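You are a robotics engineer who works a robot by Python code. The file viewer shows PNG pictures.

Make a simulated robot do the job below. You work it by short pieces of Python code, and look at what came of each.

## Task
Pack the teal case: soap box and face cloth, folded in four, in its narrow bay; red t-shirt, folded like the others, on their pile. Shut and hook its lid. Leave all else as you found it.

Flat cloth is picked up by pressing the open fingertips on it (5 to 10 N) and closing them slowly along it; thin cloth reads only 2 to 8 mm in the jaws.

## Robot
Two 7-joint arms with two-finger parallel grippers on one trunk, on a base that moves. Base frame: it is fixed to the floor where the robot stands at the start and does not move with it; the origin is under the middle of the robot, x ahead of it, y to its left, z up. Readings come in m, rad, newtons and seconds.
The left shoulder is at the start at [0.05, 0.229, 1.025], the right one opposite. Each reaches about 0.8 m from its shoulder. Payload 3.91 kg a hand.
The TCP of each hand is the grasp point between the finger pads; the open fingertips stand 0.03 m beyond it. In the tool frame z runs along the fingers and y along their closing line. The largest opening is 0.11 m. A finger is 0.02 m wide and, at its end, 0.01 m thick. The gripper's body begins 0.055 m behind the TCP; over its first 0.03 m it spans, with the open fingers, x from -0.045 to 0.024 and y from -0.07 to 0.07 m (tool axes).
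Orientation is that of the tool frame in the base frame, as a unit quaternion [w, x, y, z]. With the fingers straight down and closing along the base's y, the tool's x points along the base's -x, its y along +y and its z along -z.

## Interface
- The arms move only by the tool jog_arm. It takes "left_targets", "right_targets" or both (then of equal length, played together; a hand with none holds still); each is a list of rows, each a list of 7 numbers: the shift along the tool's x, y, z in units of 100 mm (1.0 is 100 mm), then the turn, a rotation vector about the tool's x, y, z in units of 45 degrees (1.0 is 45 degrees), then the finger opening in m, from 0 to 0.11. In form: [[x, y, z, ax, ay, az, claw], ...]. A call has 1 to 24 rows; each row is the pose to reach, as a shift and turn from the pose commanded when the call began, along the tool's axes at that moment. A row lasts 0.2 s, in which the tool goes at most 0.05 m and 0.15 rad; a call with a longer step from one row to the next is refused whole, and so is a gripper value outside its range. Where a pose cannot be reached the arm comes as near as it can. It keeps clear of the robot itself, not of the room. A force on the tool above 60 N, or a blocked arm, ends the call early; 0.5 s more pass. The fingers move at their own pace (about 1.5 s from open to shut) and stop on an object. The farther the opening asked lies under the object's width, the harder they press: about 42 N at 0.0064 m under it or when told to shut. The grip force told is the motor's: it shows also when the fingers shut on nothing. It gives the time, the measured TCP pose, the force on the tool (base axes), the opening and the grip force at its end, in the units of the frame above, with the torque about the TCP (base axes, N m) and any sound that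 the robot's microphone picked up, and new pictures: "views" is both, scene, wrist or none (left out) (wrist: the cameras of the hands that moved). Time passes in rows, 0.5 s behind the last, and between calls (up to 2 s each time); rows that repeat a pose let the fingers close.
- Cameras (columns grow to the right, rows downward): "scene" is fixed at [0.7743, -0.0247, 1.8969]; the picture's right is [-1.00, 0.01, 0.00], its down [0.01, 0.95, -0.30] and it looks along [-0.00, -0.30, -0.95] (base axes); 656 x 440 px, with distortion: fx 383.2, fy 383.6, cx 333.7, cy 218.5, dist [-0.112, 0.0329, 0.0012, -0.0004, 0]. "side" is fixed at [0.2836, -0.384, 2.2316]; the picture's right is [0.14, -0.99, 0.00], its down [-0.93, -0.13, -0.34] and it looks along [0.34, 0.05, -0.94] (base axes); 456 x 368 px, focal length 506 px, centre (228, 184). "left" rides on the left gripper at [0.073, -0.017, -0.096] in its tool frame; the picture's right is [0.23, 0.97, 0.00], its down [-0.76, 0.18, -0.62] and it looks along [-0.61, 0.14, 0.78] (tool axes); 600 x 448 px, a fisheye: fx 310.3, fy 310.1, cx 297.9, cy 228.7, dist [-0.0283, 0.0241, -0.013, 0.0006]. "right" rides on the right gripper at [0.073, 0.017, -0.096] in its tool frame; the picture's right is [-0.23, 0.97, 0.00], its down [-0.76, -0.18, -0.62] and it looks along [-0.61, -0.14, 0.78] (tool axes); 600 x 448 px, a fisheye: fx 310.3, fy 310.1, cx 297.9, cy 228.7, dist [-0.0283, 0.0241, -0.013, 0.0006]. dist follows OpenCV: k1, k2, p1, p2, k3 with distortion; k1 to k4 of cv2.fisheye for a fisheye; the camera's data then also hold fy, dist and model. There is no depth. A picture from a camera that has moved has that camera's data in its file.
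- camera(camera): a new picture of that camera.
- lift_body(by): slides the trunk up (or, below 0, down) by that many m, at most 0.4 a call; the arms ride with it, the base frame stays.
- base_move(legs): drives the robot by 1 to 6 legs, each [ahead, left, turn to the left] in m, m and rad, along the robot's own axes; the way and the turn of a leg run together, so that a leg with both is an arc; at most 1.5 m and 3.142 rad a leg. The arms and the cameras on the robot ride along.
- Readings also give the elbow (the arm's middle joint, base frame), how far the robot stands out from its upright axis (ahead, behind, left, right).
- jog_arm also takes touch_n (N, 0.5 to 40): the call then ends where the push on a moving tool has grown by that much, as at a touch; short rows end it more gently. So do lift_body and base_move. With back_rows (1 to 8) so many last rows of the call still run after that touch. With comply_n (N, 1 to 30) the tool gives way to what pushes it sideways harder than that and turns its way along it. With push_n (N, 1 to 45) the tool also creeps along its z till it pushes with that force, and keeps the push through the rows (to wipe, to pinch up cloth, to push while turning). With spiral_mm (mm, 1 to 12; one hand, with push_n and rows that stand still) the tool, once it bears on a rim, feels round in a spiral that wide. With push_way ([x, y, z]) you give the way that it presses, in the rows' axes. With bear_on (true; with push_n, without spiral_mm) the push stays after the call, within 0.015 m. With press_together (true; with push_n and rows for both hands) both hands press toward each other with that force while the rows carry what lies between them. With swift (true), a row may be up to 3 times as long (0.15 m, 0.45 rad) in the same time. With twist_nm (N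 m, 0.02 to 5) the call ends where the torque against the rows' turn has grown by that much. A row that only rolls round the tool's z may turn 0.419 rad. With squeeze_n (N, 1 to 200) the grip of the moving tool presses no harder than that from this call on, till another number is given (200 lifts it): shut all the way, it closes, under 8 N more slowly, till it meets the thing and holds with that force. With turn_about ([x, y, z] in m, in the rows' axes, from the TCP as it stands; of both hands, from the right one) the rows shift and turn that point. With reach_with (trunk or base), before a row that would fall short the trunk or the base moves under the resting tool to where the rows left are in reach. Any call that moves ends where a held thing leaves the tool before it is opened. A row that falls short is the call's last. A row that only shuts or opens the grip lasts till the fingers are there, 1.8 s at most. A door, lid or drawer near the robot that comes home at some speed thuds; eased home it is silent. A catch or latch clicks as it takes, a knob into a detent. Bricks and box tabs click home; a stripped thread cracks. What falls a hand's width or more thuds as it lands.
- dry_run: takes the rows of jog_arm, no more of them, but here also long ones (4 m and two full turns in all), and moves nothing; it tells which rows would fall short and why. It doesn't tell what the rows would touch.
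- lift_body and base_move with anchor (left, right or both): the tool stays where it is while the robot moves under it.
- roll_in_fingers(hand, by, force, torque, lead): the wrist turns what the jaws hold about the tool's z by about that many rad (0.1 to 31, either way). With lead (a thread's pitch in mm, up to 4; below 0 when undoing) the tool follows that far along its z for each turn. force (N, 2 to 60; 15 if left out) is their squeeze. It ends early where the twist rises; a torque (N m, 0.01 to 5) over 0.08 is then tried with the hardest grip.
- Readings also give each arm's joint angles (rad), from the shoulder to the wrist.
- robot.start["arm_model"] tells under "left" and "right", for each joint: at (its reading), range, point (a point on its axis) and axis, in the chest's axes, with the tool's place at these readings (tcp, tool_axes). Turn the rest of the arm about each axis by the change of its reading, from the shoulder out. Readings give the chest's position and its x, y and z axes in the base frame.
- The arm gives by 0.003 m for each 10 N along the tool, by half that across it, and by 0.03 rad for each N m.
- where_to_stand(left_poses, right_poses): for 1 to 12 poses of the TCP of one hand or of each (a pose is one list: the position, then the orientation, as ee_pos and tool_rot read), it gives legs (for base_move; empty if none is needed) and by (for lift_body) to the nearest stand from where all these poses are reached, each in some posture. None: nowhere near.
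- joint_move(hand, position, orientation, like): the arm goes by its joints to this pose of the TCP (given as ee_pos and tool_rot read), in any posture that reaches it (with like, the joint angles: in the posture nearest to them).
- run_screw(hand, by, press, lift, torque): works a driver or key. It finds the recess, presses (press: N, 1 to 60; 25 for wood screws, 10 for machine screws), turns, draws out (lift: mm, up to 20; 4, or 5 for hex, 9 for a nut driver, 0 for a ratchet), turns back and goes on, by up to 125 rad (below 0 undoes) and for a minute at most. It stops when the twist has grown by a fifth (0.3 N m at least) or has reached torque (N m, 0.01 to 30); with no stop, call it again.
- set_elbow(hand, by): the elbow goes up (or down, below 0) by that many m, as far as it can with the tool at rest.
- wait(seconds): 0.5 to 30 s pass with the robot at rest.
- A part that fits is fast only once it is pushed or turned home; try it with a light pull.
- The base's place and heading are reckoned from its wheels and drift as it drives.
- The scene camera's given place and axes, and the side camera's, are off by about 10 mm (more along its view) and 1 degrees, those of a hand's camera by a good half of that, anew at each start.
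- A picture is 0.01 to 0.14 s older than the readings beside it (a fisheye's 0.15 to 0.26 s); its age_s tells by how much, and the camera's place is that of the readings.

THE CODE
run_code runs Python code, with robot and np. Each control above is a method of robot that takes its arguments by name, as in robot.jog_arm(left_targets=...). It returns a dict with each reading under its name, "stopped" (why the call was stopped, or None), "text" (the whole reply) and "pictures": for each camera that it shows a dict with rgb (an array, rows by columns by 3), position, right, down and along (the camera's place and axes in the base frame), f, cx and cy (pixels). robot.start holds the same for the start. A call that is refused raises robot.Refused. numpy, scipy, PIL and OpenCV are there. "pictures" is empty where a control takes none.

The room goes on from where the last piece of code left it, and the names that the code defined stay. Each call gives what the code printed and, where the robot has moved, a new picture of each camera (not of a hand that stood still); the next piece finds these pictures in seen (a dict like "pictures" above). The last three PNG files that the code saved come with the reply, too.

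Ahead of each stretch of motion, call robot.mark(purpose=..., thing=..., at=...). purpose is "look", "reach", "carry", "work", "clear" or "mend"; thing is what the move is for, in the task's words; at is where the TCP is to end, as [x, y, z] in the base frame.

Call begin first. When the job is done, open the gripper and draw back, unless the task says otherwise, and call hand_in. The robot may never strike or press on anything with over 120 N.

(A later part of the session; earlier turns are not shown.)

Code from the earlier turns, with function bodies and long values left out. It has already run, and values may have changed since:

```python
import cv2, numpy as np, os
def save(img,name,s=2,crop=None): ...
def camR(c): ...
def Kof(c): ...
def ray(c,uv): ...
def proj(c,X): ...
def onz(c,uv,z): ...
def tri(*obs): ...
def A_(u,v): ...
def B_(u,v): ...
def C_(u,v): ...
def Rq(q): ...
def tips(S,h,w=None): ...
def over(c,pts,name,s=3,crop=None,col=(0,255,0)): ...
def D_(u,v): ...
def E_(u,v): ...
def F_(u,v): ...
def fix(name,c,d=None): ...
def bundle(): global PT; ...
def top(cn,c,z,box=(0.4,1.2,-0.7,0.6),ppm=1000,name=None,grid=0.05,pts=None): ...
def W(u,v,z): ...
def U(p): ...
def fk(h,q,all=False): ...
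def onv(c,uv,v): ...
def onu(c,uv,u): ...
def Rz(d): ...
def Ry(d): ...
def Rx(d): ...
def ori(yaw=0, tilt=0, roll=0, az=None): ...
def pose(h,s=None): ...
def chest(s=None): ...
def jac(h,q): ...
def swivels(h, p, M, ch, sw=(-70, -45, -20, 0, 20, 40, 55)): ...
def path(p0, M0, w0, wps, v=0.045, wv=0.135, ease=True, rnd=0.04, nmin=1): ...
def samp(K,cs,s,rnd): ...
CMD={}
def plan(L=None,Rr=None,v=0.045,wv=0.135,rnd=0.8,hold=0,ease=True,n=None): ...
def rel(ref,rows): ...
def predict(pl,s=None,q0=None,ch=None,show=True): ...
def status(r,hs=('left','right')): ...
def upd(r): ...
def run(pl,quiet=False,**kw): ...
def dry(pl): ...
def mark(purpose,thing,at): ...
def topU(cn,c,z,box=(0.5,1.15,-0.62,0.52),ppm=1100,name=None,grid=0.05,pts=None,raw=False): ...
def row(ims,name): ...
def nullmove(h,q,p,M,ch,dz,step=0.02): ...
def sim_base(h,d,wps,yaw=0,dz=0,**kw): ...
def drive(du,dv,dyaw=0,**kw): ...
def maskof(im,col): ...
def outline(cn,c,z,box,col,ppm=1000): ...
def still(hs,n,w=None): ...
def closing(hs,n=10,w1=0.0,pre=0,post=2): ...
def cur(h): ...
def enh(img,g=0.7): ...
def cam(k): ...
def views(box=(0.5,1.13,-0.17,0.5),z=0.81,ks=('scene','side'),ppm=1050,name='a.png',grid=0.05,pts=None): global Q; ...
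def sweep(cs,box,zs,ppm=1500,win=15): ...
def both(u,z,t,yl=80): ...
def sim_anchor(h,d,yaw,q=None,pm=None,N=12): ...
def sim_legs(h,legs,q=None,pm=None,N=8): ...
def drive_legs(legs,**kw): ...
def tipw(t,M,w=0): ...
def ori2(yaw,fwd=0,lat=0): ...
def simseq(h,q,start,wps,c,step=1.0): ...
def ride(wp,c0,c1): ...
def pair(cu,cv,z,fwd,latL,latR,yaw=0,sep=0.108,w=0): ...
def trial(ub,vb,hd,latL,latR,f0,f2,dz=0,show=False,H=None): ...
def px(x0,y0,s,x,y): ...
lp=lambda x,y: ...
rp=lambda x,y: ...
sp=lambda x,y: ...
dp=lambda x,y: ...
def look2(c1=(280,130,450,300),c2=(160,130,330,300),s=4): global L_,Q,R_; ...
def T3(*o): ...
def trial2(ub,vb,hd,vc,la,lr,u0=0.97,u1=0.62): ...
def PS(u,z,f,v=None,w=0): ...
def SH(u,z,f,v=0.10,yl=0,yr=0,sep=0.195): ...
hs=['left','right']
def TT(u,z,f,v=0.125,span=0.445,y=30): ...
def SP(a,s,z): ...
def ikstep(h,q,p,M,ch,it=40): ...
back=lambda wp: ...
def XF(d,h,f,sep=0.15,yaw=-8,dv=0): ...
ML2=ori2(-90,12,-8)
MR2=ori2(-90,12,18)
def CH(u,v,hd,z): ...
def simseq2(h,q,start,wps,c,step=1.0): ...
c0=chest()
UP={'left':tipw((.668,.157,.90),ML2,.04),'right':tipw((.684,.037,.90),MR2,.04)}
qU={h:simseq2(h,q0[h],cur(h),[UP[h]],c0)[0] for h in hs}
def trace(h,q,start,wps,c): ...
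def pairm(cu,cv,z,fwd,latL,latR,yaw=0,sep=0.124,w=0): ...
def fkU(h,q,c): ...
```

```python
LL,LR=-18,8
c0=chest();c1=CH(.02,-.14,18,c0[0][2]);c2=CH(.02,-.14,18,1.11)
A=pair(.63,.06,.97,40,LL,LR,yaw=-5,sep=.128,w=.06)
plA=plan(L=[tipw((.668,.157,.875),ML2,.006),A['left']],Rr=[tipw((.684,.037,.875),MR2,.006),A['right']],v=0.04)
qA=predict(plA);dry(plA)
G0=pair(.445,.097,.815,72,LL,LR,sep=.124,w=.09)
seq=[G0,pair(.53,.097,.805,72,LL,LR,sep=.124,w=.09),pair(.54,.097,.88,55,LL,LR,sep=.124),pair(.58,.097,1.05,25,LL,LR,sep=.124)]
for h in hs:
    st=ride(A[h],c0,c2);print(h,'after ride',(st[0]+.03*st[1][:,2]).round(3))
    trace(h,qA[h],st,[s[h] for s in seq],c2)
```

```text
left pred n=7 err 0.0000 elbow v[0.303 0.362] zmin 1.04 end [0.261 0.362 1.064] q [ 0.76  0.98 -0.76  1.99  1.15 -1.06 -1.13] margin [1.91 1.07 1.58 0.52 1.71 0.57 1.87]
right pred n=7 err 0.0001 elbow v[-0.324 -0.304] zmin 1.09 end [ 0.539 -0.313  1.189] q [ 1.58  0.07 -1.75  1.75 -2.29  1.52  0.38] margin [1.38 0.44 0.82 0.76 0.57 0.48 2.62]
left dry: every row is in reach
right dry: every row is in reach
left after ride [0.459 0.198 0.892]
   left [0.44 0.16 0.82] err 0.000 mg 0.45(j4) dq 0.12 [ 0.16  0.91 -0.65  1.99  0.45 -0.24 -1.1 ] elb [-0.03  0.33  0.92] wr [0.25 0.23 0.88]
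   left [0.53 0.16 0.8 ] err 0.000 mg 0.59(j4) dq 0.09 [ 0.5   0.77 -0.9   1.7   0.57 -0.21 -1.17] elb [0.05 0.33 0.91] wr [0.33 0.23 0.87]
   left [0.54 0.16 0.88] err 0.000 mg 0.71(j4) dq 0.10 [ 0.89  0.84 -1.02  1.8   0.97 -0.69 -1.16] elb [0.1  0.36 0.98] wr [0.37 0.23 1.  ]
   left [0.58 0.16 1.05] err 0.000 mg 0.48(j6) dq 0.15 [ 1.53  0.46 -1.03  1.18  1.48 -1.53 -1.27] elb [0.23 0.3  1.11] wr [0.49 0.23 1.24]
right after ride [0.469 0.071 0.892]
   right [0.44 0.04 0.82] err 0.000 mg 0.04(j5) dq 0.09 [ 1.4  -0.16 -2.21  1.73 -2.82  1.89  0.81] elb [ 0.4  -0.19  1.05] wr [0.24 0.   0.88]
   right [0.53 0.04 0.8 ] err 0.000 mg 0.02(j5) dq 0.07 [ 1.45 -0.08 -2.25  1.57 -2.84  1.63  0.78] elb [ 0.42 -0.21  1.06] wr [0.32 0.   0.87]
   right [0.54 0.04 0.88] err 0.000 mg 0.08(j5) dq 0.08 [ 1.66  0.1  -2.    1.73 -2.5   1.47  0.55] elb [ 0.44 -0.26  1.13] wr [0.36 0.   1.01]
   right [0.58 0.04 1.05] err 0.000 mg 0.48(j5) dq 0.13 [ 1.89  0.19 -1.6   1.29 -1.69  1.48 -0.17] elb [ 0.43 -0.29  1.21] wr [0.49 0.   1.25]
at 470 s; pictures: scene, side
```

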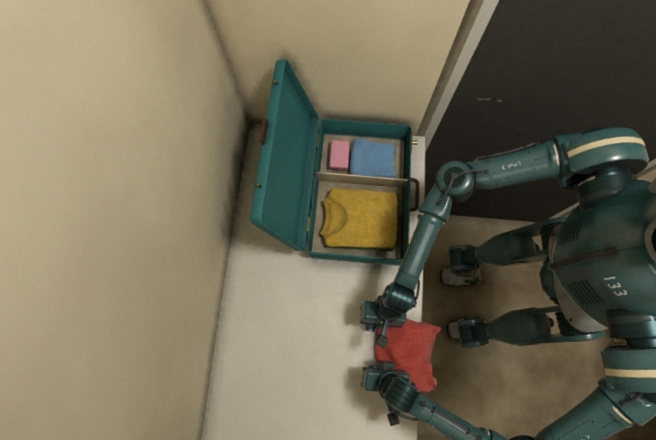

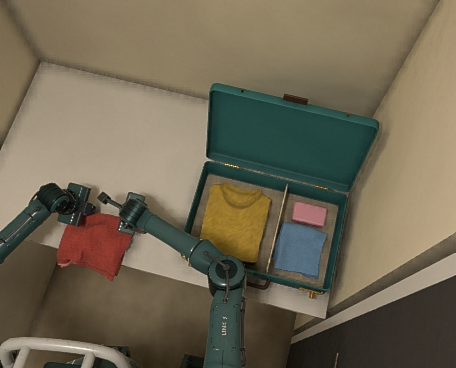

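```python
mark('reach','red t-shirt',(.50,.097,.82))
r=run(plA)
if not r['stopped']:
    c=chest()
    r=drive(.02-c[0][0],-.14-c[0][1],18-np.degrees(np.arctan2(c[1][1,0],c[1][0,0])))
    status(r,hs)
views(box=(0.3,0.8,-0.15,0.35),z=0.82,ks=('scene','side'),ppm=1400,name='c.png')
L_=cam('left');R_=cam('right')
row([enh(L_['rgb'],0.8),enh(R_['rgb'],0.8)],'b.png')
```

```text
left p [0.6176 0.1348 0.9926] z [ 0.58 -0.36 -0.73] y [ 0.76 -0.07  0.64] F [0.3 0.  0.9] w 0.0594 g 0.0 elb [0.261 0.362 1.063] q [ 0.75  0.97 -0.75  1.99  1.15 -1.07 -1.12]
  right p [ 0.6054 -0.0061  0.9938] z [ 0.65  0.09 -0.76] y [ 0.76 -0.07  0.64] F [ 0.4 -0.5  0.8] w 0.0594 g 0.1 elb [ 0.539 -0.313  1.188] q [ 1.58  0.07 -1.74  1.75 -2.3   1.53  0.37]
  t 472.3 stopped: None ["left joints allow a turn about the tool's z of: [1.92, -5.061]", "right joints allow a turn about the tool's z of: [3.142, -3.665]"]
base [ 0.018 -0.141  1.188] head 17.8 None
  left p [0.4386 0.2043 0.9924] z [ 0.63 -0.26 -0.73] y [0.76 0.06 0.64] F [0.2 0.1 0.7] w 0.0594 g 0.0 elb [0.051 0.371 1.063] q [ 0.75  0.97 -0.75  1.99  1.15 -1.08 -1.12]
  right p [0.4488 0.0635 0.9942] z [ 0.63  0.19 -0.76] y [0.76 0.06 0.64] F [ 0.  -0.4  1.2] w 0.0594 g 0.1 elb [ 0.433 -0.25   1.188] q [ 1.58  0.07 -1.74  1.75 -2.3   1.53  0.37]
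  t 473.9 stopped: None []
at 474 s; pictures: scene, right, left, side, c.png, b.png
```

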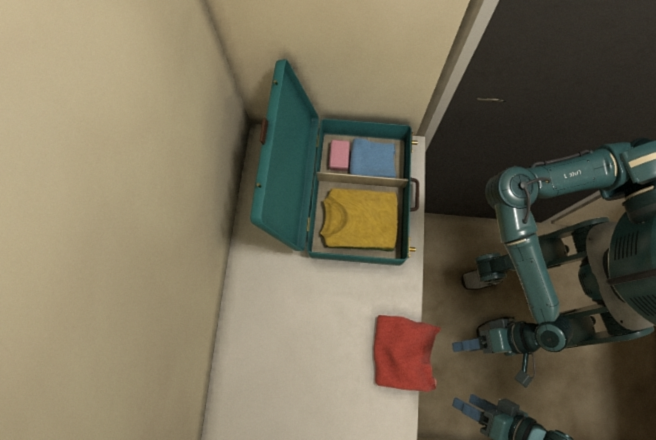

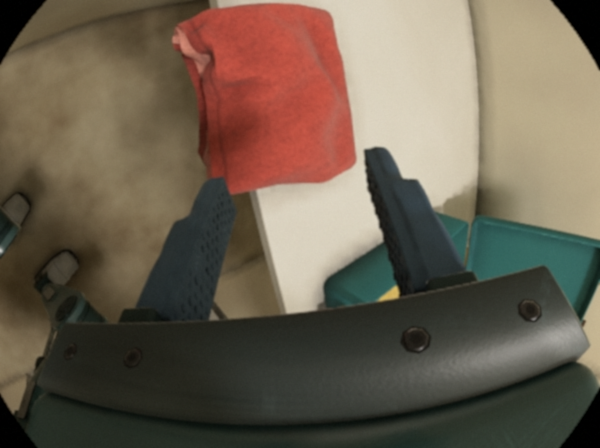

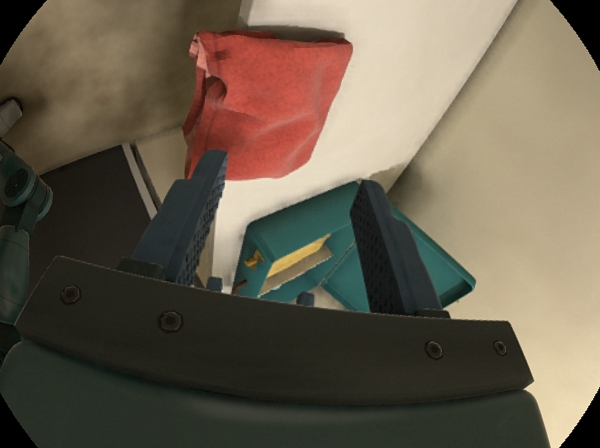

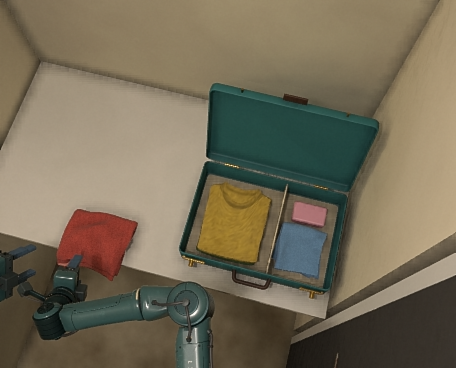

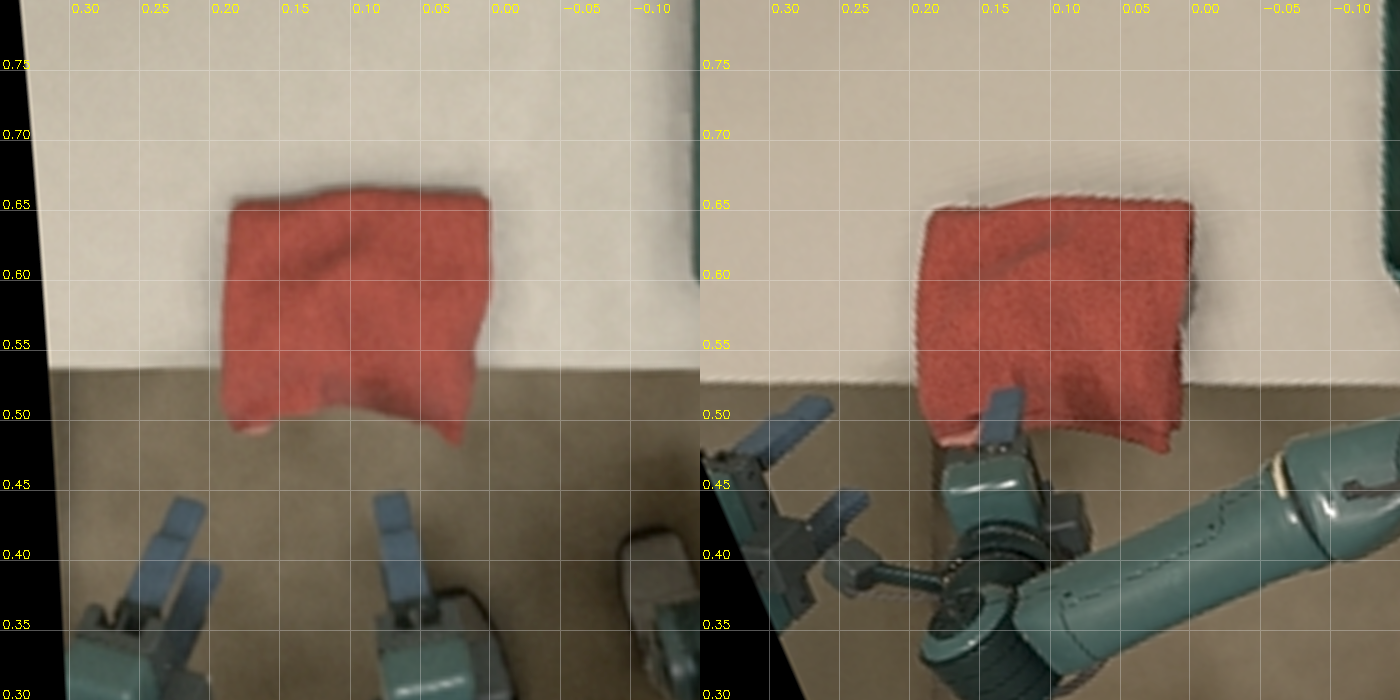

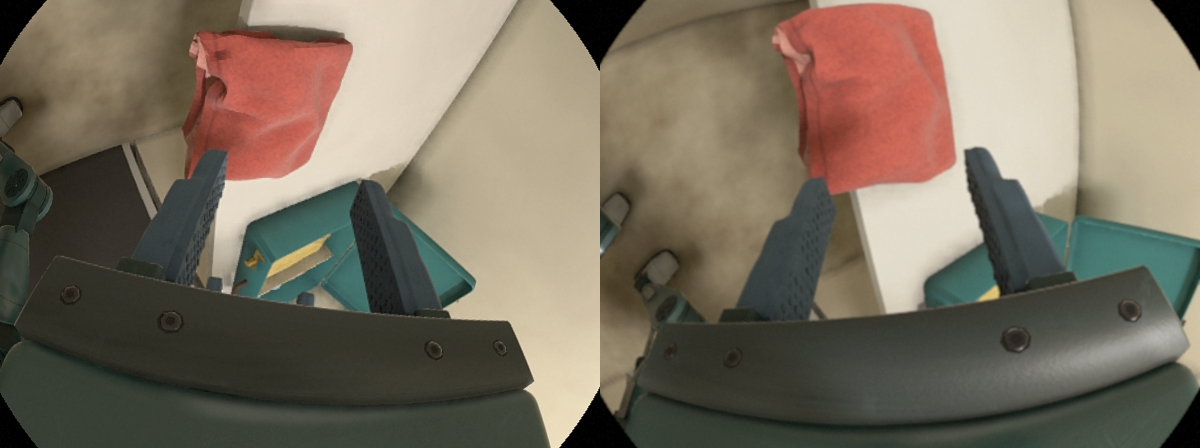

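```python
mark('reach','red t-shirt',(.42,.097,.825))
r=upd(robot.lift_body(by=-0.085))
for h in hs: CMD[h]=(None,None,CMD[h][2])
G0=pair(.445,.100,.812,72,LL,LR,sep=.124,w=.09)
pl=plan(L=[G0['left']],Rr=[G0['right']])
predict(pl)
d={h:robot.dry_run(**{h+'_targets':rel(cur(h),pl[h])})['text'] for h in hs};print(d)
if all('every row' in t for t in d.values()):
    r=run(pl)
L_=cam('left');R_=cam('right')
row([enh(cv2.rotate(L_['rgb'],cv2.ROTATE_90_COUNTERCLOCKWISE),0.8),enh(cv2.rotate(R_['rgb'],cv2.ROTATE_90_COUNTERCLOCKWISE),0.8)],'b.png')
```

```text
left pred n=6 err 0.0001 elbow v[0.335 0.371] zmin 0.91 end [-0.033  0.335  0.912] q [ 0.16  0.92 -0.65  1.99  0.49 -0.24 -1.13] margin [1.31 1.32 1.83 0.45 1.77 1.02 1.87]
right pred n=6 err 0.0000 elbow v[-0.246 -0.189] zmin 1.04 end [ 0.398 -0.189  1.042] q [ 1.4  -0.16 -2.2   1.72 -2.82  1.88  0.79] margin [1.4  0.24 0.37 0.71 0.04 0.13 2.21]
{'left': 'every row is in reach', 'right': 'every row is in reach'}
  left p [0.4179 0.171  0.8205] z [ 0.9  -0.31 -0.3 ] y [0.31 0.   0.95] F [0.1 0.4 1.2] w 0.0904 g 0.0 elb [-0.034  0.334  0.91 ] q [ 0.16  0.92 -0.64  2.    0.49 -0.25 -1.13]
  right p [0.416  0.0333 0.8206] z [ 0.94  0.14 -0.31] y [ 0.31 -0.    0.95] F [ 0.1 -0.3  0.9] w 0.0895 g 0.0 elb [ 0.394 -0.177  1.058] q [ 1.46 -0.21 -2.25  1.72 -2.73  1.86  0.87]
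  t 477.3 stopped: None ["left joints allow a turn about the tool's z of: [4.014, -3.84]", "right joints allow a turn about the tool's z of: [2.094, -4.014]"]
at 477 s; pictures: scene, right, left, side, b.png
```

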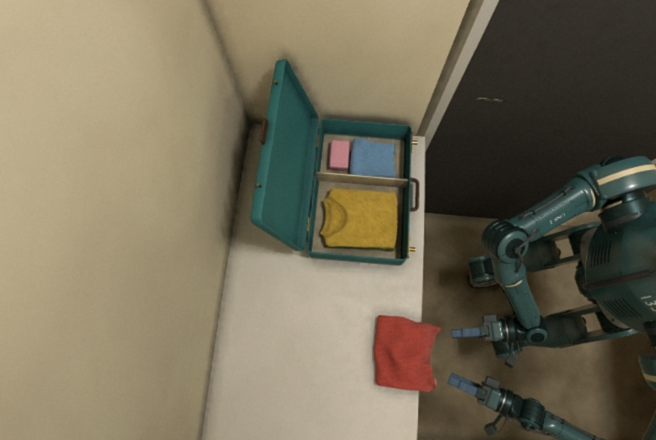

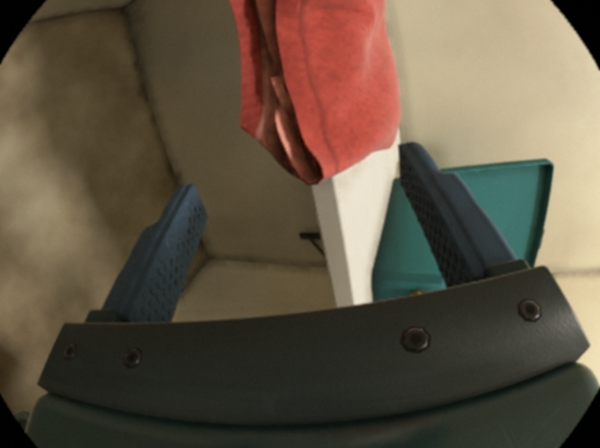

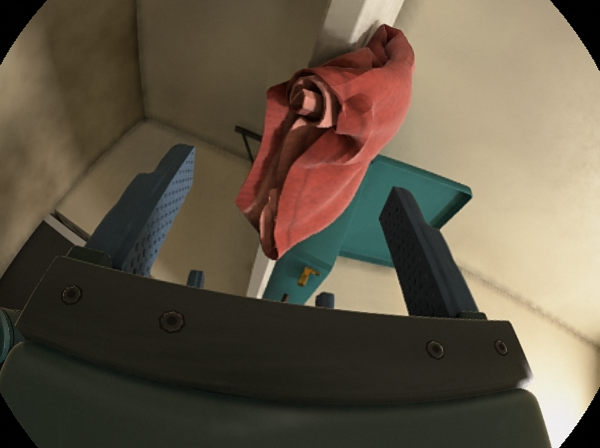

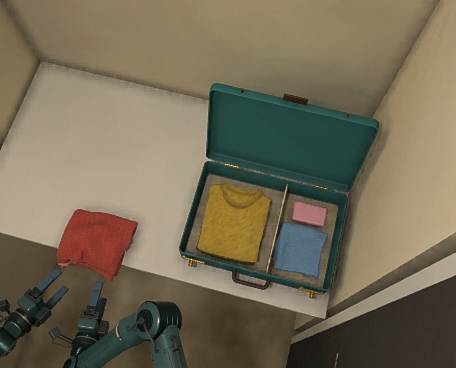

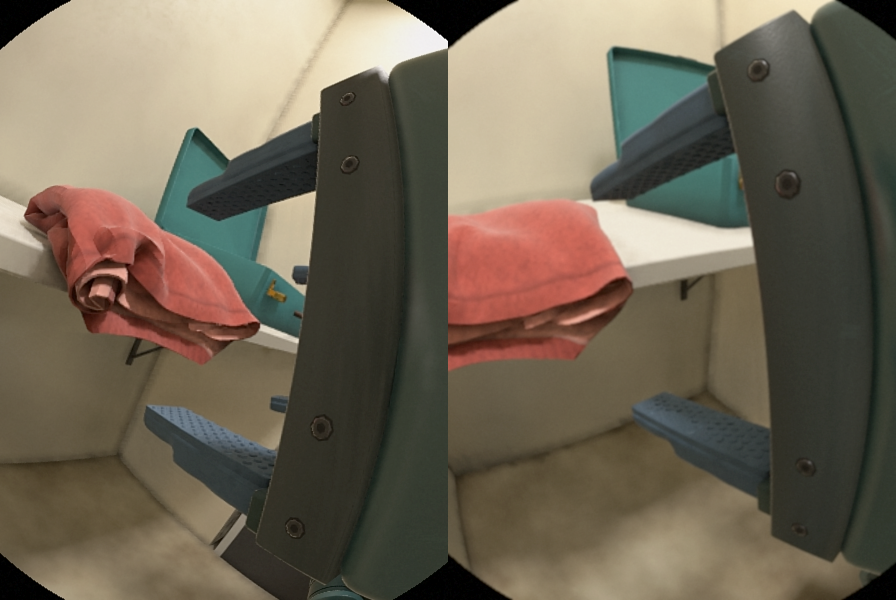

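```python
save(enh(L_['rgb'],0.8),'a.png',3,(200,0,450,280))
save(enh(R_['rgb'],0.8),'b.png',3,(200,0,450,280))
```

```text
at 477 s; pictures: a.png, b.png
```

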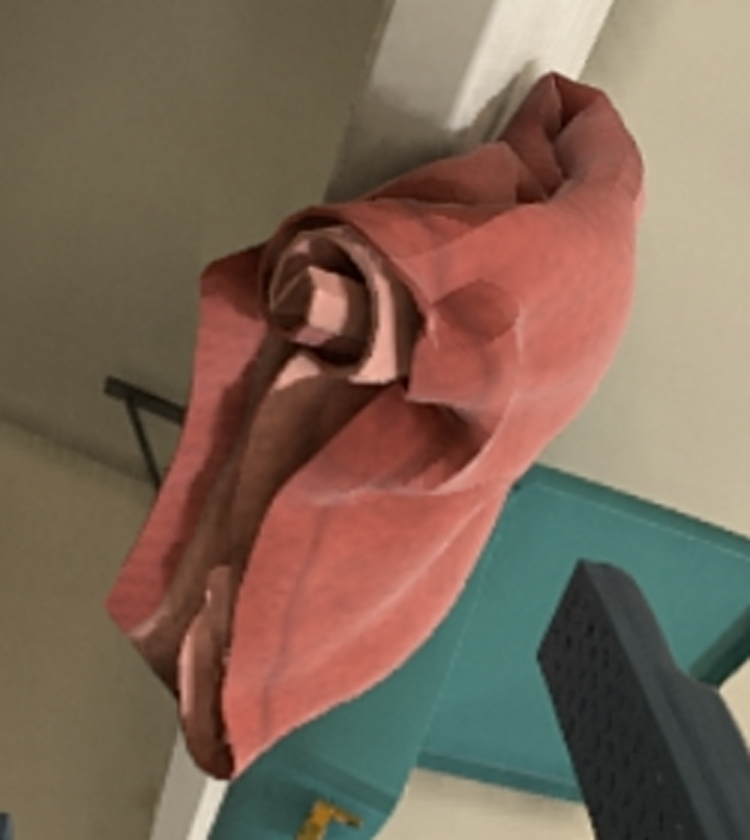

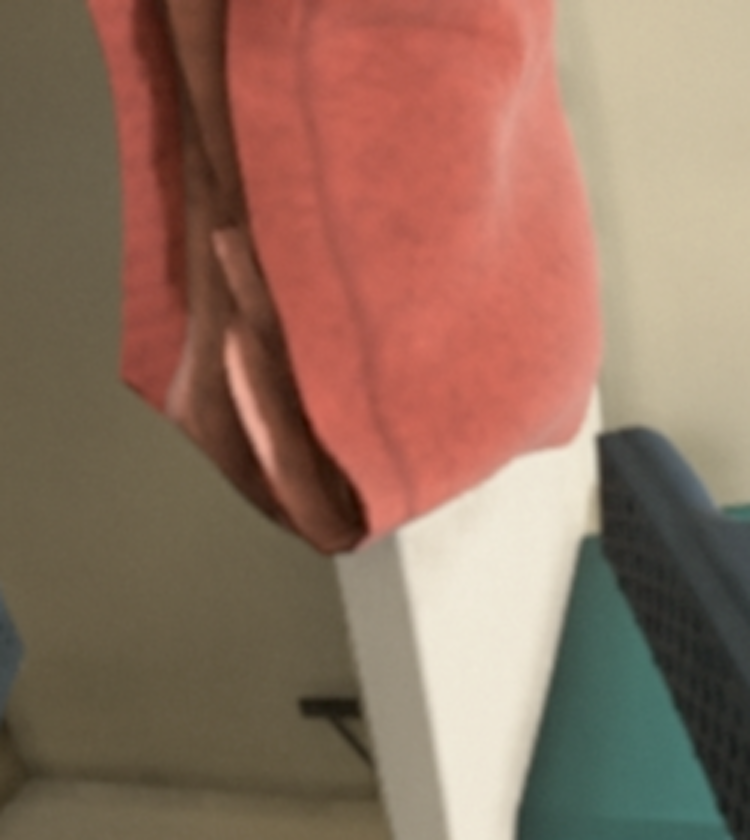

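```python
C={'L':fix('left',L_),'R':fix('right',R_)}
Q={k:cam(k) for k in('scene','side')};C['S']=fix('scene',Q['scene']);C['D']=fix('side',Q['side'])
print('collar tip R',T3(('L',(236,202.7)),('R',(241,126))))
print('hem corner R',T3(('L',(277.3,259.3)),('R',(315,184))))
print('bracket',T3(('L',(235.5,128.5)),('R',(300.5,235.5))))
for u in(.50,.51,.52): print('collar tip L at u',u,onu(C['L'],(200+203/3,270/3),u).round(3),' roll centre',onu(C['L'],(200+320/3,300/3),u-.02).round(3))
# shelf top edge and bottom edge
for k,pts in(('L',[(200+490/3,0),(200+455/3,120/3),(200+218/3,800/3)]),('R',[(200+400/3,540/3),(200+447/3,830/3)])):
    print(k,'top edge on u=.531',onu(C[k],pts,.531).round(3).tolist())
for k,pts in(('L',[(200+392/3,0),(200+330/3,190/3),(200+160/3,800/3)]),('R',[(200+338/3,565/3),(200+392/3,830/3)])):
    print(k,'bottom edge on u=.531',onu(C[k],pts,.531).round(3).tolist())
for u in(.525,.53,.535):
  for k,pts in(('L',[(200+490/3,0),(200+218/3,800/3)]),('R',[(200+400/3,540/3),(200+447/3,830/3)])):
    print(u,k,onu(C[k],pts,u).round(3).tolist())
print(U(C['L']['position']),U(C['R']['position']))
```

```text
collar tip R (array([0.495, 0.057, 0.762]), array([0.001, 0.001]))
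hem corner R (array([0.481, 0.021, 0.809]), array([0.004, 0.004]))
bracket (array([ 1.21 , -0.514,  0.404]), array([0.009, 0.009]))
collar tip L at u 0.5 [[0.5   0.167 0.773]]  roll centre [[0.48  0.183 0.801]]
collar tip L at u 0.51 [[0.51  0.16  0.769]]  roll centre [[0.49  0.176 0.799]]
collar tip L at u 0.52 [[0.52  0.154 0.765]]  roll centre [[0.5   0.17  0.796]]
L top edge on u=.531 [[0.531, 0.229, 0.804], [0.531, 0.203, 0.805], [0.531, -0.091, 0.804]]
R top edge on u=.531 [[0.531, 0.0, 0.8], [0.531, -0.092, 0.799]]
L bottom edge on u=.531 [[0.531, 0.223, 0.786], [0.531, 0.178, 0.785], [0.531, -0.116, 0.778]]
R bottom edge on u=.531 [[0.531, -0.006, 0.783], [0.531, -0.093, 0.782]]
0.525 L [[0.525, 0.231, 0.804], [0.525, -0.079, 0.804]]
0.525 R [[0.525, 0.003, 0.802], [0.525, -0.086, 0.801]]
0.53 L [[0.53, 0.23, 0.804], [0.53, -0.089, 0.804]]
0.53 R [[0.53, 0.0, 0.8], [0.53, -0.091, 0.8]]
0.535 L [[0.535, 0.229, 0.803], [0.535, -0.099, 0.803]]
0.535 R [[0.535, -0.002, 0.799], [0.535, -0.095, 0.798]]
[0.353  0.2628 0.8292] [0.3335 0.0859 0.865 ]
at 477 s; pictures: none, as the robot has not moved
```

```python
mark('reach','red t-shirt',(.50,.10,.805))
G1={'left':tipw((.478,.172,.797),ori2(-90,72,LL),.11),'right':tipw((.478,.034,.796),ori2(-90,72,LR),.11)}
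G2={'left':tipw((.528,.160,.797),ori2(-90,72,LL),.11),'right':tipw((.528,.042,.796),ori2(-90,72,LR),.11)}
pl=plan(L=[G1['left'],G2['left']],Rr=[G1['right'],G2['right']],v=0.02)
for h in hs: pl[h]=[(p,M,.11) for p,M,w in pl[h]]
predict(pl)
d={h:robot.dry_run(**{h+'_targets':rel(cur(h),pl[h])})['text'] for h in hs};print(d)
if all('every row' in t for t in d.values()):
    r=run(pl)
L_=cam('left');R_=cam('right')
row([enh(cv2.rotate(L_['rgb'],cv2.ROTATE_90_COUNTERCLOCKWISE),0.8),enh(cv2.rotate(R_['rgb'],cv2.ROTATE_90_COUNTERCLOCKWISE),0.8)],'b.png')
views(box=(0.38,0.72,-0.07,0.27),z=0.82,ks=('scene','side'),ppm=2000,name='c.png')
```

```text
left pred n=6 err 0.0002 elbow v[0.325 0.336] zmin 0.90 end [0.048 0.325 0.904] q [ 0.49  0.77 -0.89  1.7   0.6  -0.21 -1.2 ] margin [1.35 1.18 1.68 0.55 2.26 1.78 1.8 ]
right pred n=6 err 0.0001 elbow v[-0.197 -0.179] zmin 1.06 end [ 0.407 -0.197  1.062] q [ 1.48 -0.13 -2.3   1.54 -2.78  1.6   0.82] margin [1.49 0.2  0.26 0.81 0.08 0.18 2.13]
{'left': 'every row is in reach', 'right': 'every row is in reach'}
  left p [0.5008 0.1688 0.8057] z [ 0.91 -0.31 -0.29] y [0.31 0.01 0.95] F [-0.1  0.6  1.3] w 0.11 g 0.0 elb [0.048 0.325 0.903] q [ 0.49  0.77 -0.88  1.7   0.58 -0.21 -1.18]
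  right p [0.4998 0.038  0.8044] z [ 0.94  0.14 -0.31] y [ 0.31 -0.    0.95] F [ 0.4 -0.7  1.2] w 0.1096 g 0.1 elb [ 0.407 -0.197  1.061] q [ 1.48 -0.13 -2.3   1.53 -2.78  1.61  0.82]
  t 479.0 stopped: None ["left joints allow a turn about the tool's z of: [4.189, -3.84]", "right joints allow a turn about the tool's z of: [2.269, -4.014]"]
at 479 s; pictures: scene, right, left, side, b.png, c.png
```

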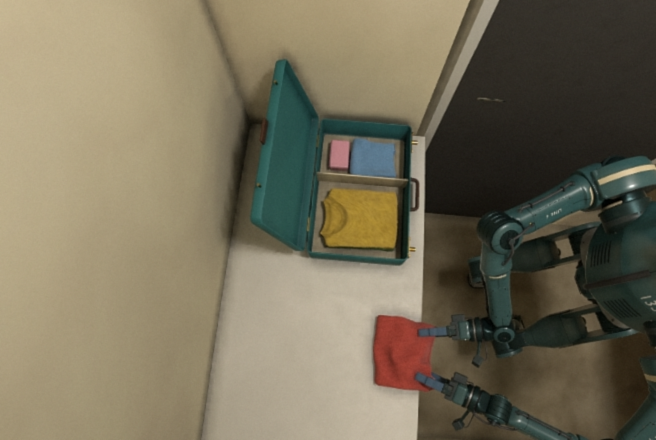

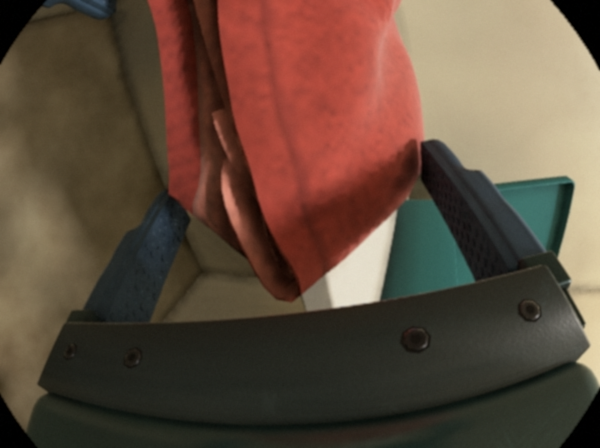

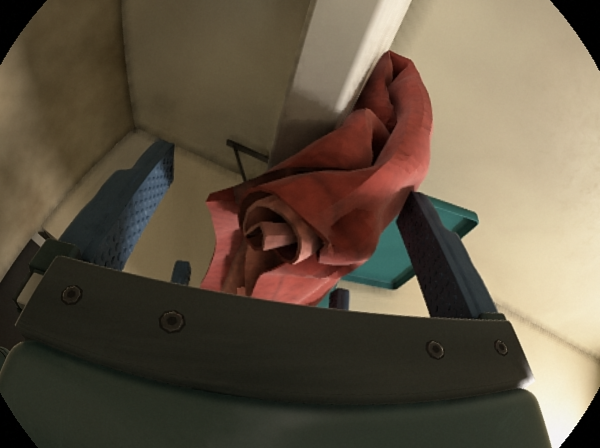

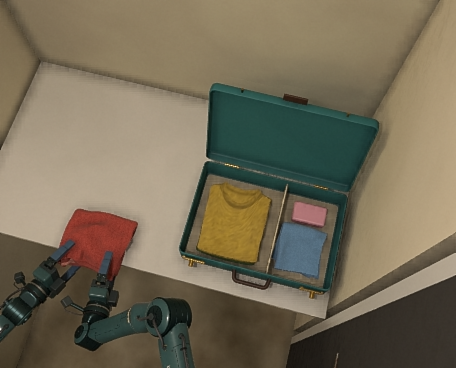

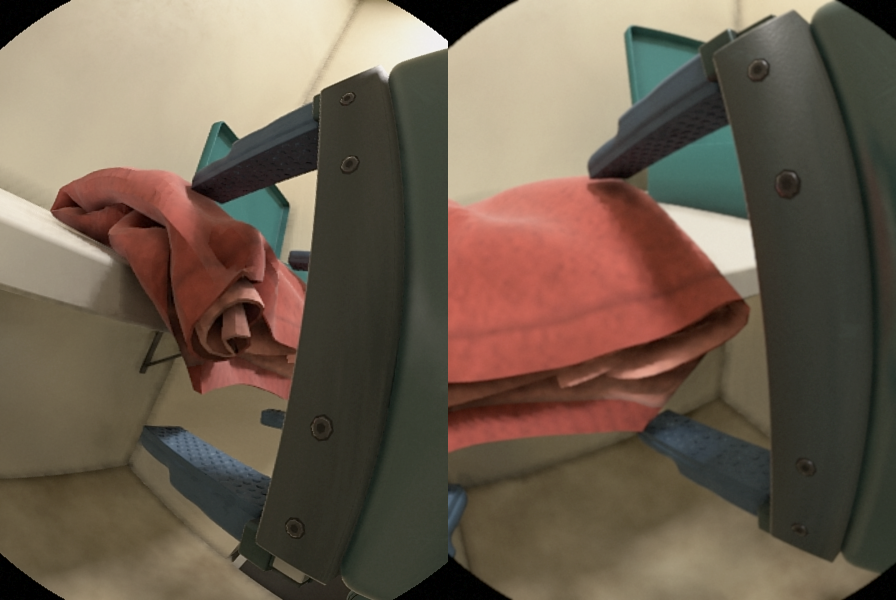

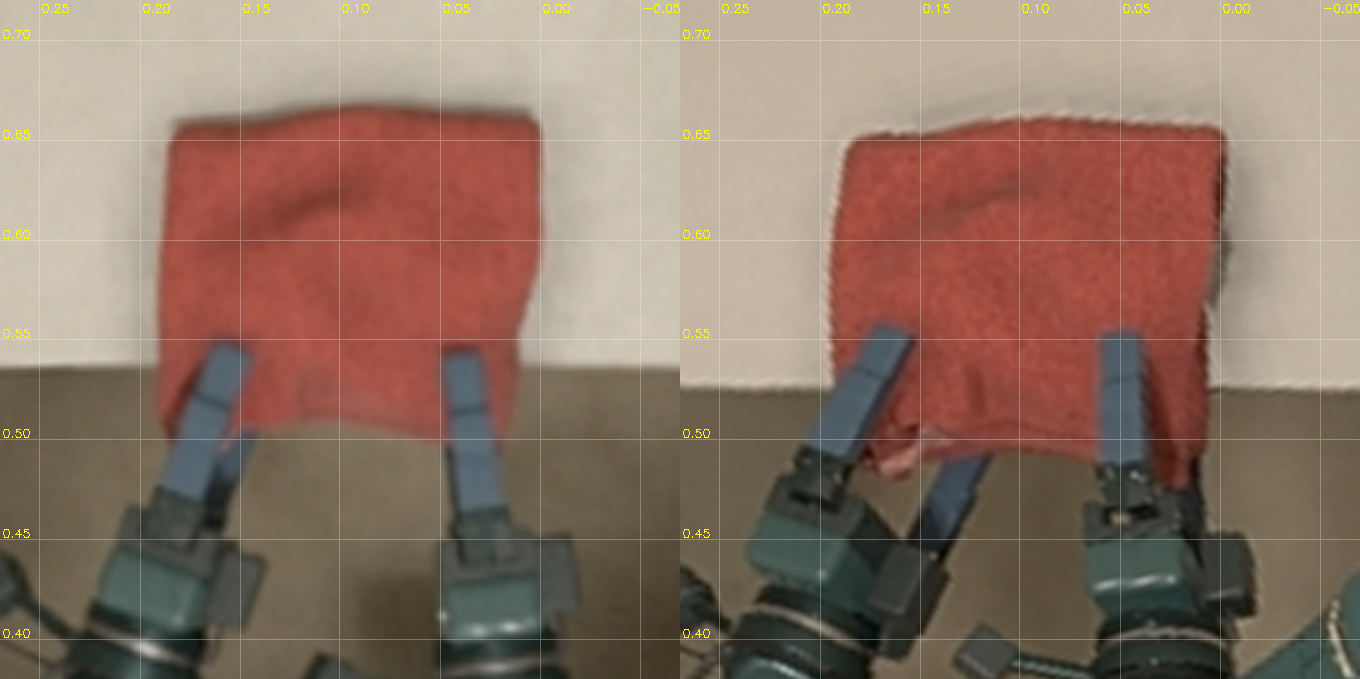

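```python
mark('reach','red t-shirt',(.502,.10,.825))
G3={'left':tipw((.530,.160,.816),ori2(-90,72,LL),0),'right':tipw((.530,.042,.816),ori2(-90,72,LR),0)}
pl=plan(L=[G3['left']],Rr=[G3['right']],n=9,ease=False,hold=2)
r=run(pl)
L_=cam('left');R_=cam('right')
row([enh(cv2.rotate(L_['rgb'],cv2.ROTATE_90_COUNTERCLOCKWISE),0.8),enh(cv2.rotate(R_['rgb'],cv2.ROTATE_90_COUNTERCLOCKWISE),0.8)],'b.png')
views(box=(0.38,0.72,-0.07,0.27),z=0.82,ks=('scene','side'),ppm=2000,name='c.png')
```

```text
left p [0.4992 0.1693 0.8244] z [ 0.9  -0.31 -0.3 ] y [0.31 0.   0.95] F [-10.7   0.    2. ] w 0.0079 g 40.0 elb [0.047 0.331 0.911] q [ 0.51  0.8  -0.88  1.75  0.6  -0.25 -1.16]
  right p [0.5015 0.0373 0.8239] z [ 0.94  0.13 -0.3 ] y [0.31 0.   0.95] F [ 0.3 -0.5  1.1] w 0.0081 g 14.7 elb [ 0.411 -0.201  1.075] q [ 1.52 -0.12 -2.27  1.58 -2.76  1.61  0.8 ]
  t 482.2 stopped: None ["left joints allow a turn about the tool's z of: [4.189, -3.665]", "right joints allow a turn about the tool's z of: [2.269, -4.014]"]
at 482 s; pictures: scene, right, left, side, b.png, c.png
```

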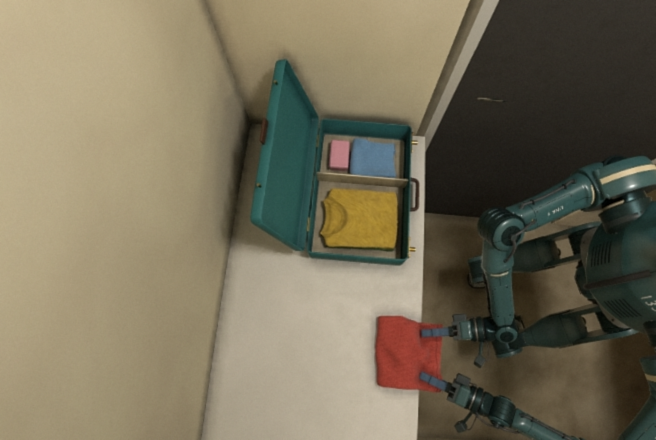

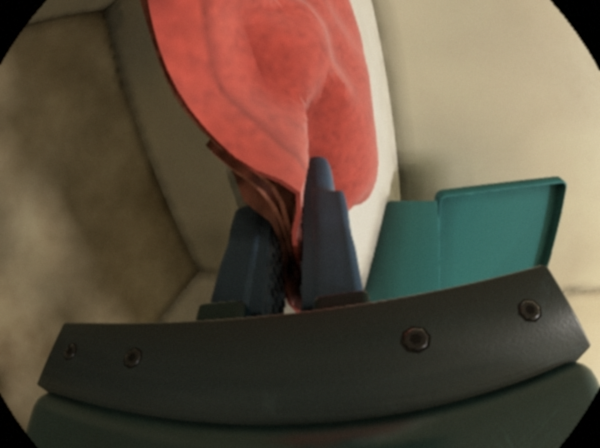

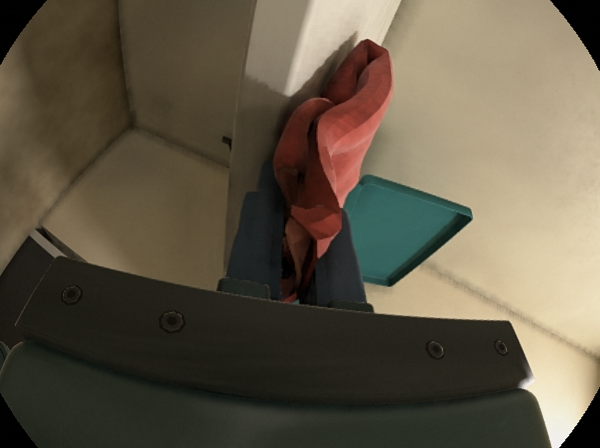

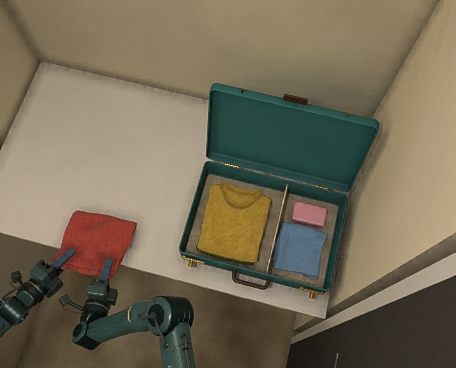

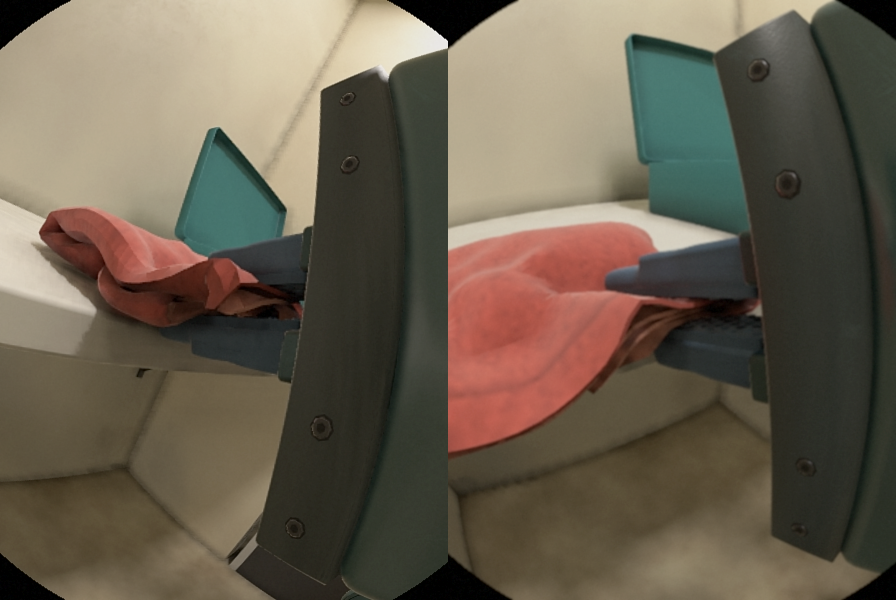

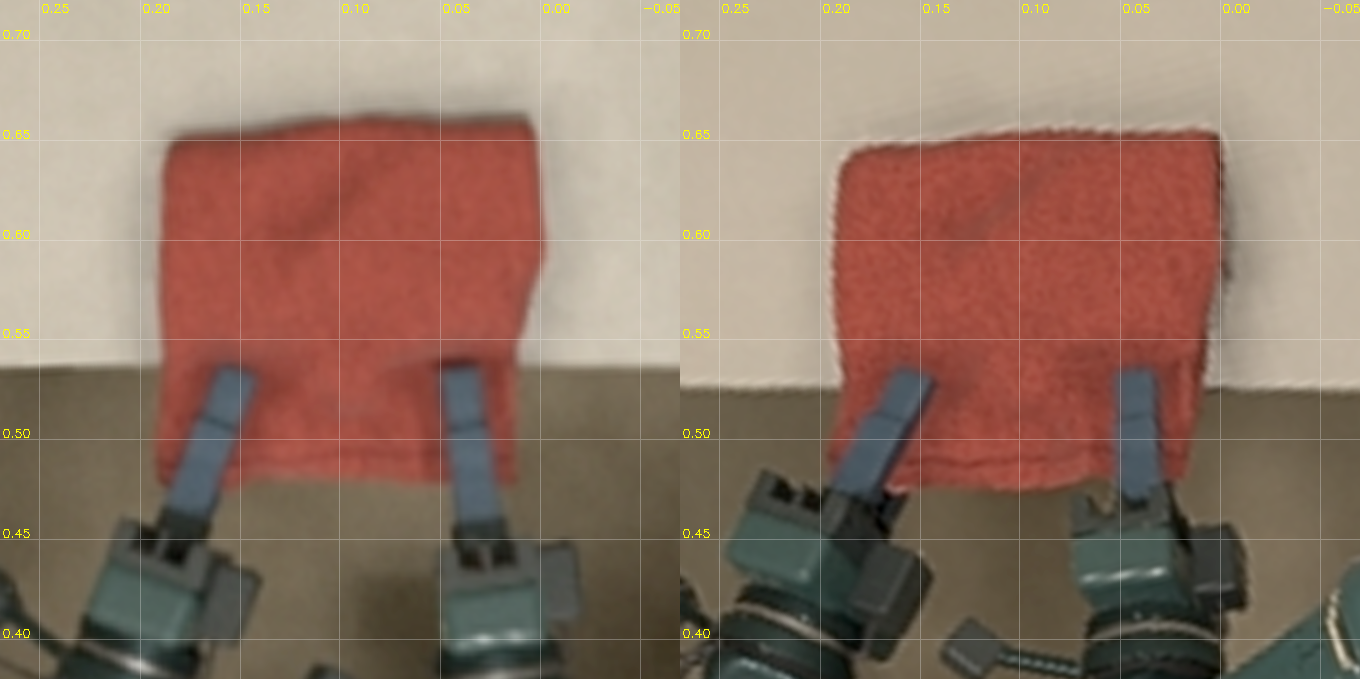

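```python
mark('carry','red t-shirt',(.575,.10,1.04))
for h in hs: CMD[h]=(G3[h][0],G3[h][1],0)
def pr(cu,cv,z,fwd,yaw=0,w=0,ll=None,lr=None,sep=.119): return pair(cu,cv,z,fwd,LL if ll is None else ll,LR if lr is None else lr,yaw=yaw,sep=sep,w=w)
seq=[pr(.524,.101,.826,71),pr(.53,.101,.88,56),pr(.555,.101,.95,36),pr(.585,.101,1.015,20)]
pl=plan(L=[s['left'] for s in seq],Rr=[s['right'] for s in seq],v=0.022,wv=0.09)
predict(pl)
d={h:robot.dry_run(**{h+'_targets':rel(cur(h),pl[h])})['text'] for h in hs};print(d)
if all('every row' in t for t in d.values()):
    r=run(pl)
L_=cam('left');R_=cam('right')
row([enh(L_['rgb'],0.8),enh(R_['rgb'],0.8)],'b.png')
```

```text
left pred n=13 err 0.0001 elbow v[0.282 0.358] zmin 0.91 end [0.24  0.282 1.097] q [ 1.52  0.4  -1.04  1.05  1.47 -1.57 -1.32] margin [1.45 0.8  1.52 0.67 1.39 0.44 1.68]
right pred n=13 err 0.0002 elbow v[-0.288 -0.204] zmin 1.08 end [ 0.426 -0.276  1.189] q [ 1.85  0.14 -1.64  1.18 -1.61  1.44 -0.24] margin [1.11 0.3  0.31 0.79 0.12 0.39 2.21]
{'left': 'every row is in reach', 'right': 'every row is in reach'}
  left p [0.5726 0.1695 1.043 ] z [ 0.33 -0.31 -0.89] y [ 0.94 -0.01  0.35] F [-0.3 -0.1  0.6] w 0.0077 g 38.7 elb [0.24  0.283 1.094] q [ 1.5   0.41 -1.02  1.08  1.45 -1.58 -1.31]
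  right p [0.5753 0.0366 1.0414] z [ 0.34  0.14 -0.93] y [ 0.94 -0.    0.34] F [ 0.1 -0.1  0.6] w 0.0081 g 14.6 elb [ 0.428 -0.277  1.186] q [ 1.85  0.15 -1.62  1.19 -1.62  1.44 -0.24]
  t 485.3 stopped: None ["left joints allow a turn about the tool's z of: [1.571, -4.363]", "right joints allow a turn about the tool's z of: [3.142, -2.618]"]
at 486 s; pictures: scene, right, left, side, b.png
```

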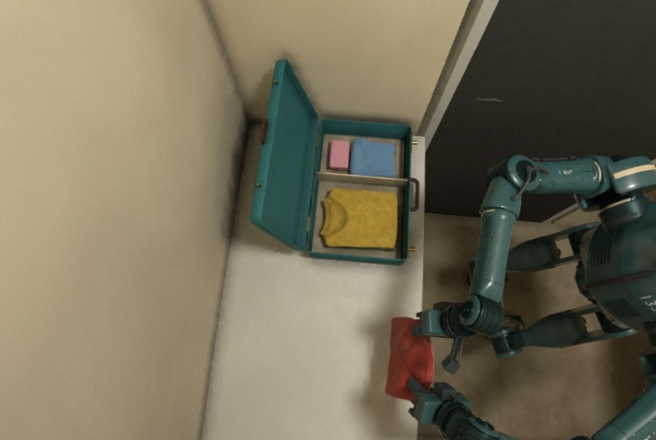

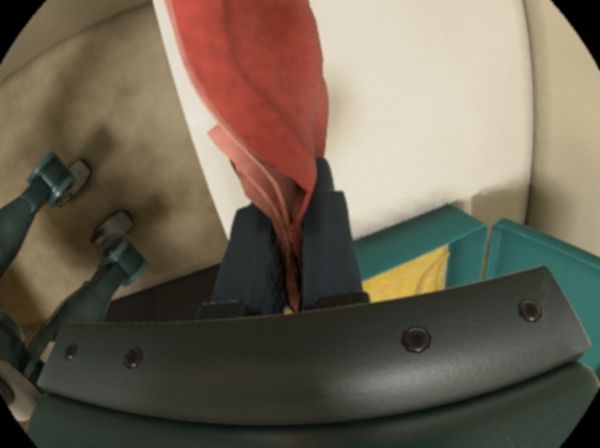

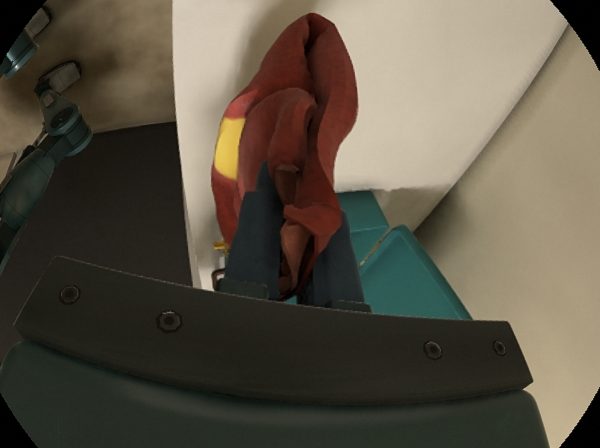

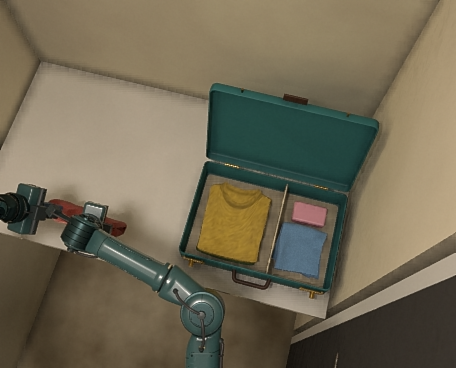

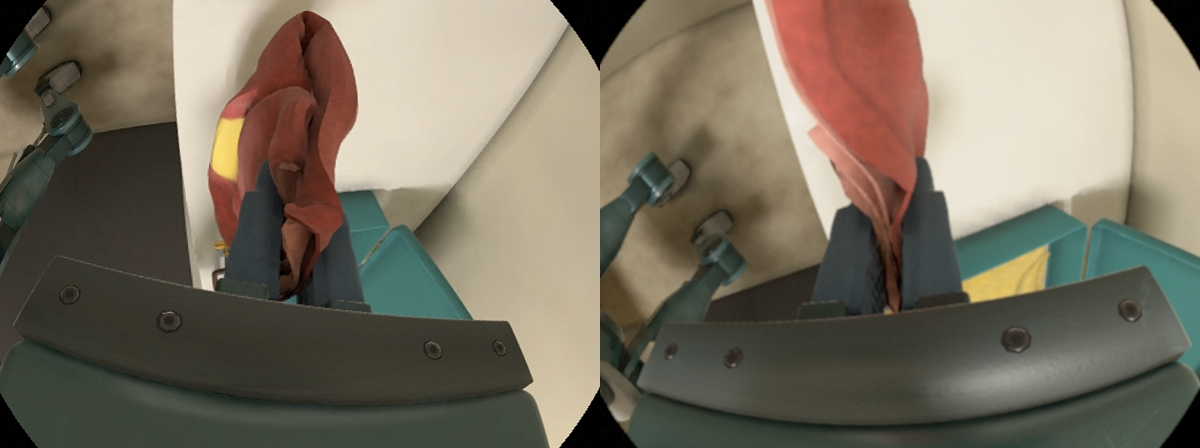

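```python
Q={k:cam(k) for k in('scene','side')}
C={'L':fix('left',L_),'R':fix('right',R_),'S':fix('scene',Q['scene']),'D':fix('side',Q['side'])}
row([enh(cv2.resize(Q['scene']['rgb'][300:420,360:480],None,fx=6,fy=6,interpolation=cv2.INTER_CUBIC),.8),enh(cv2.resize(Q['side']['rgb'][160:280,20:140],None,fx=6,fy=6,interpolation=cv2.INTER_CUBIC),.8)],'a.png')
print(T3(('S',(386,392)),('L',(312,14))))
print(T3(('S',(392,318)),('D',(126,230))))
```

```text
(array([0.632, 0.194, 0.878]), array([0., 0.]))
(array([0.62 , 0.011, 0.854]), array([0.004, 0.004]))
at 486 s; pictures: a.png
```

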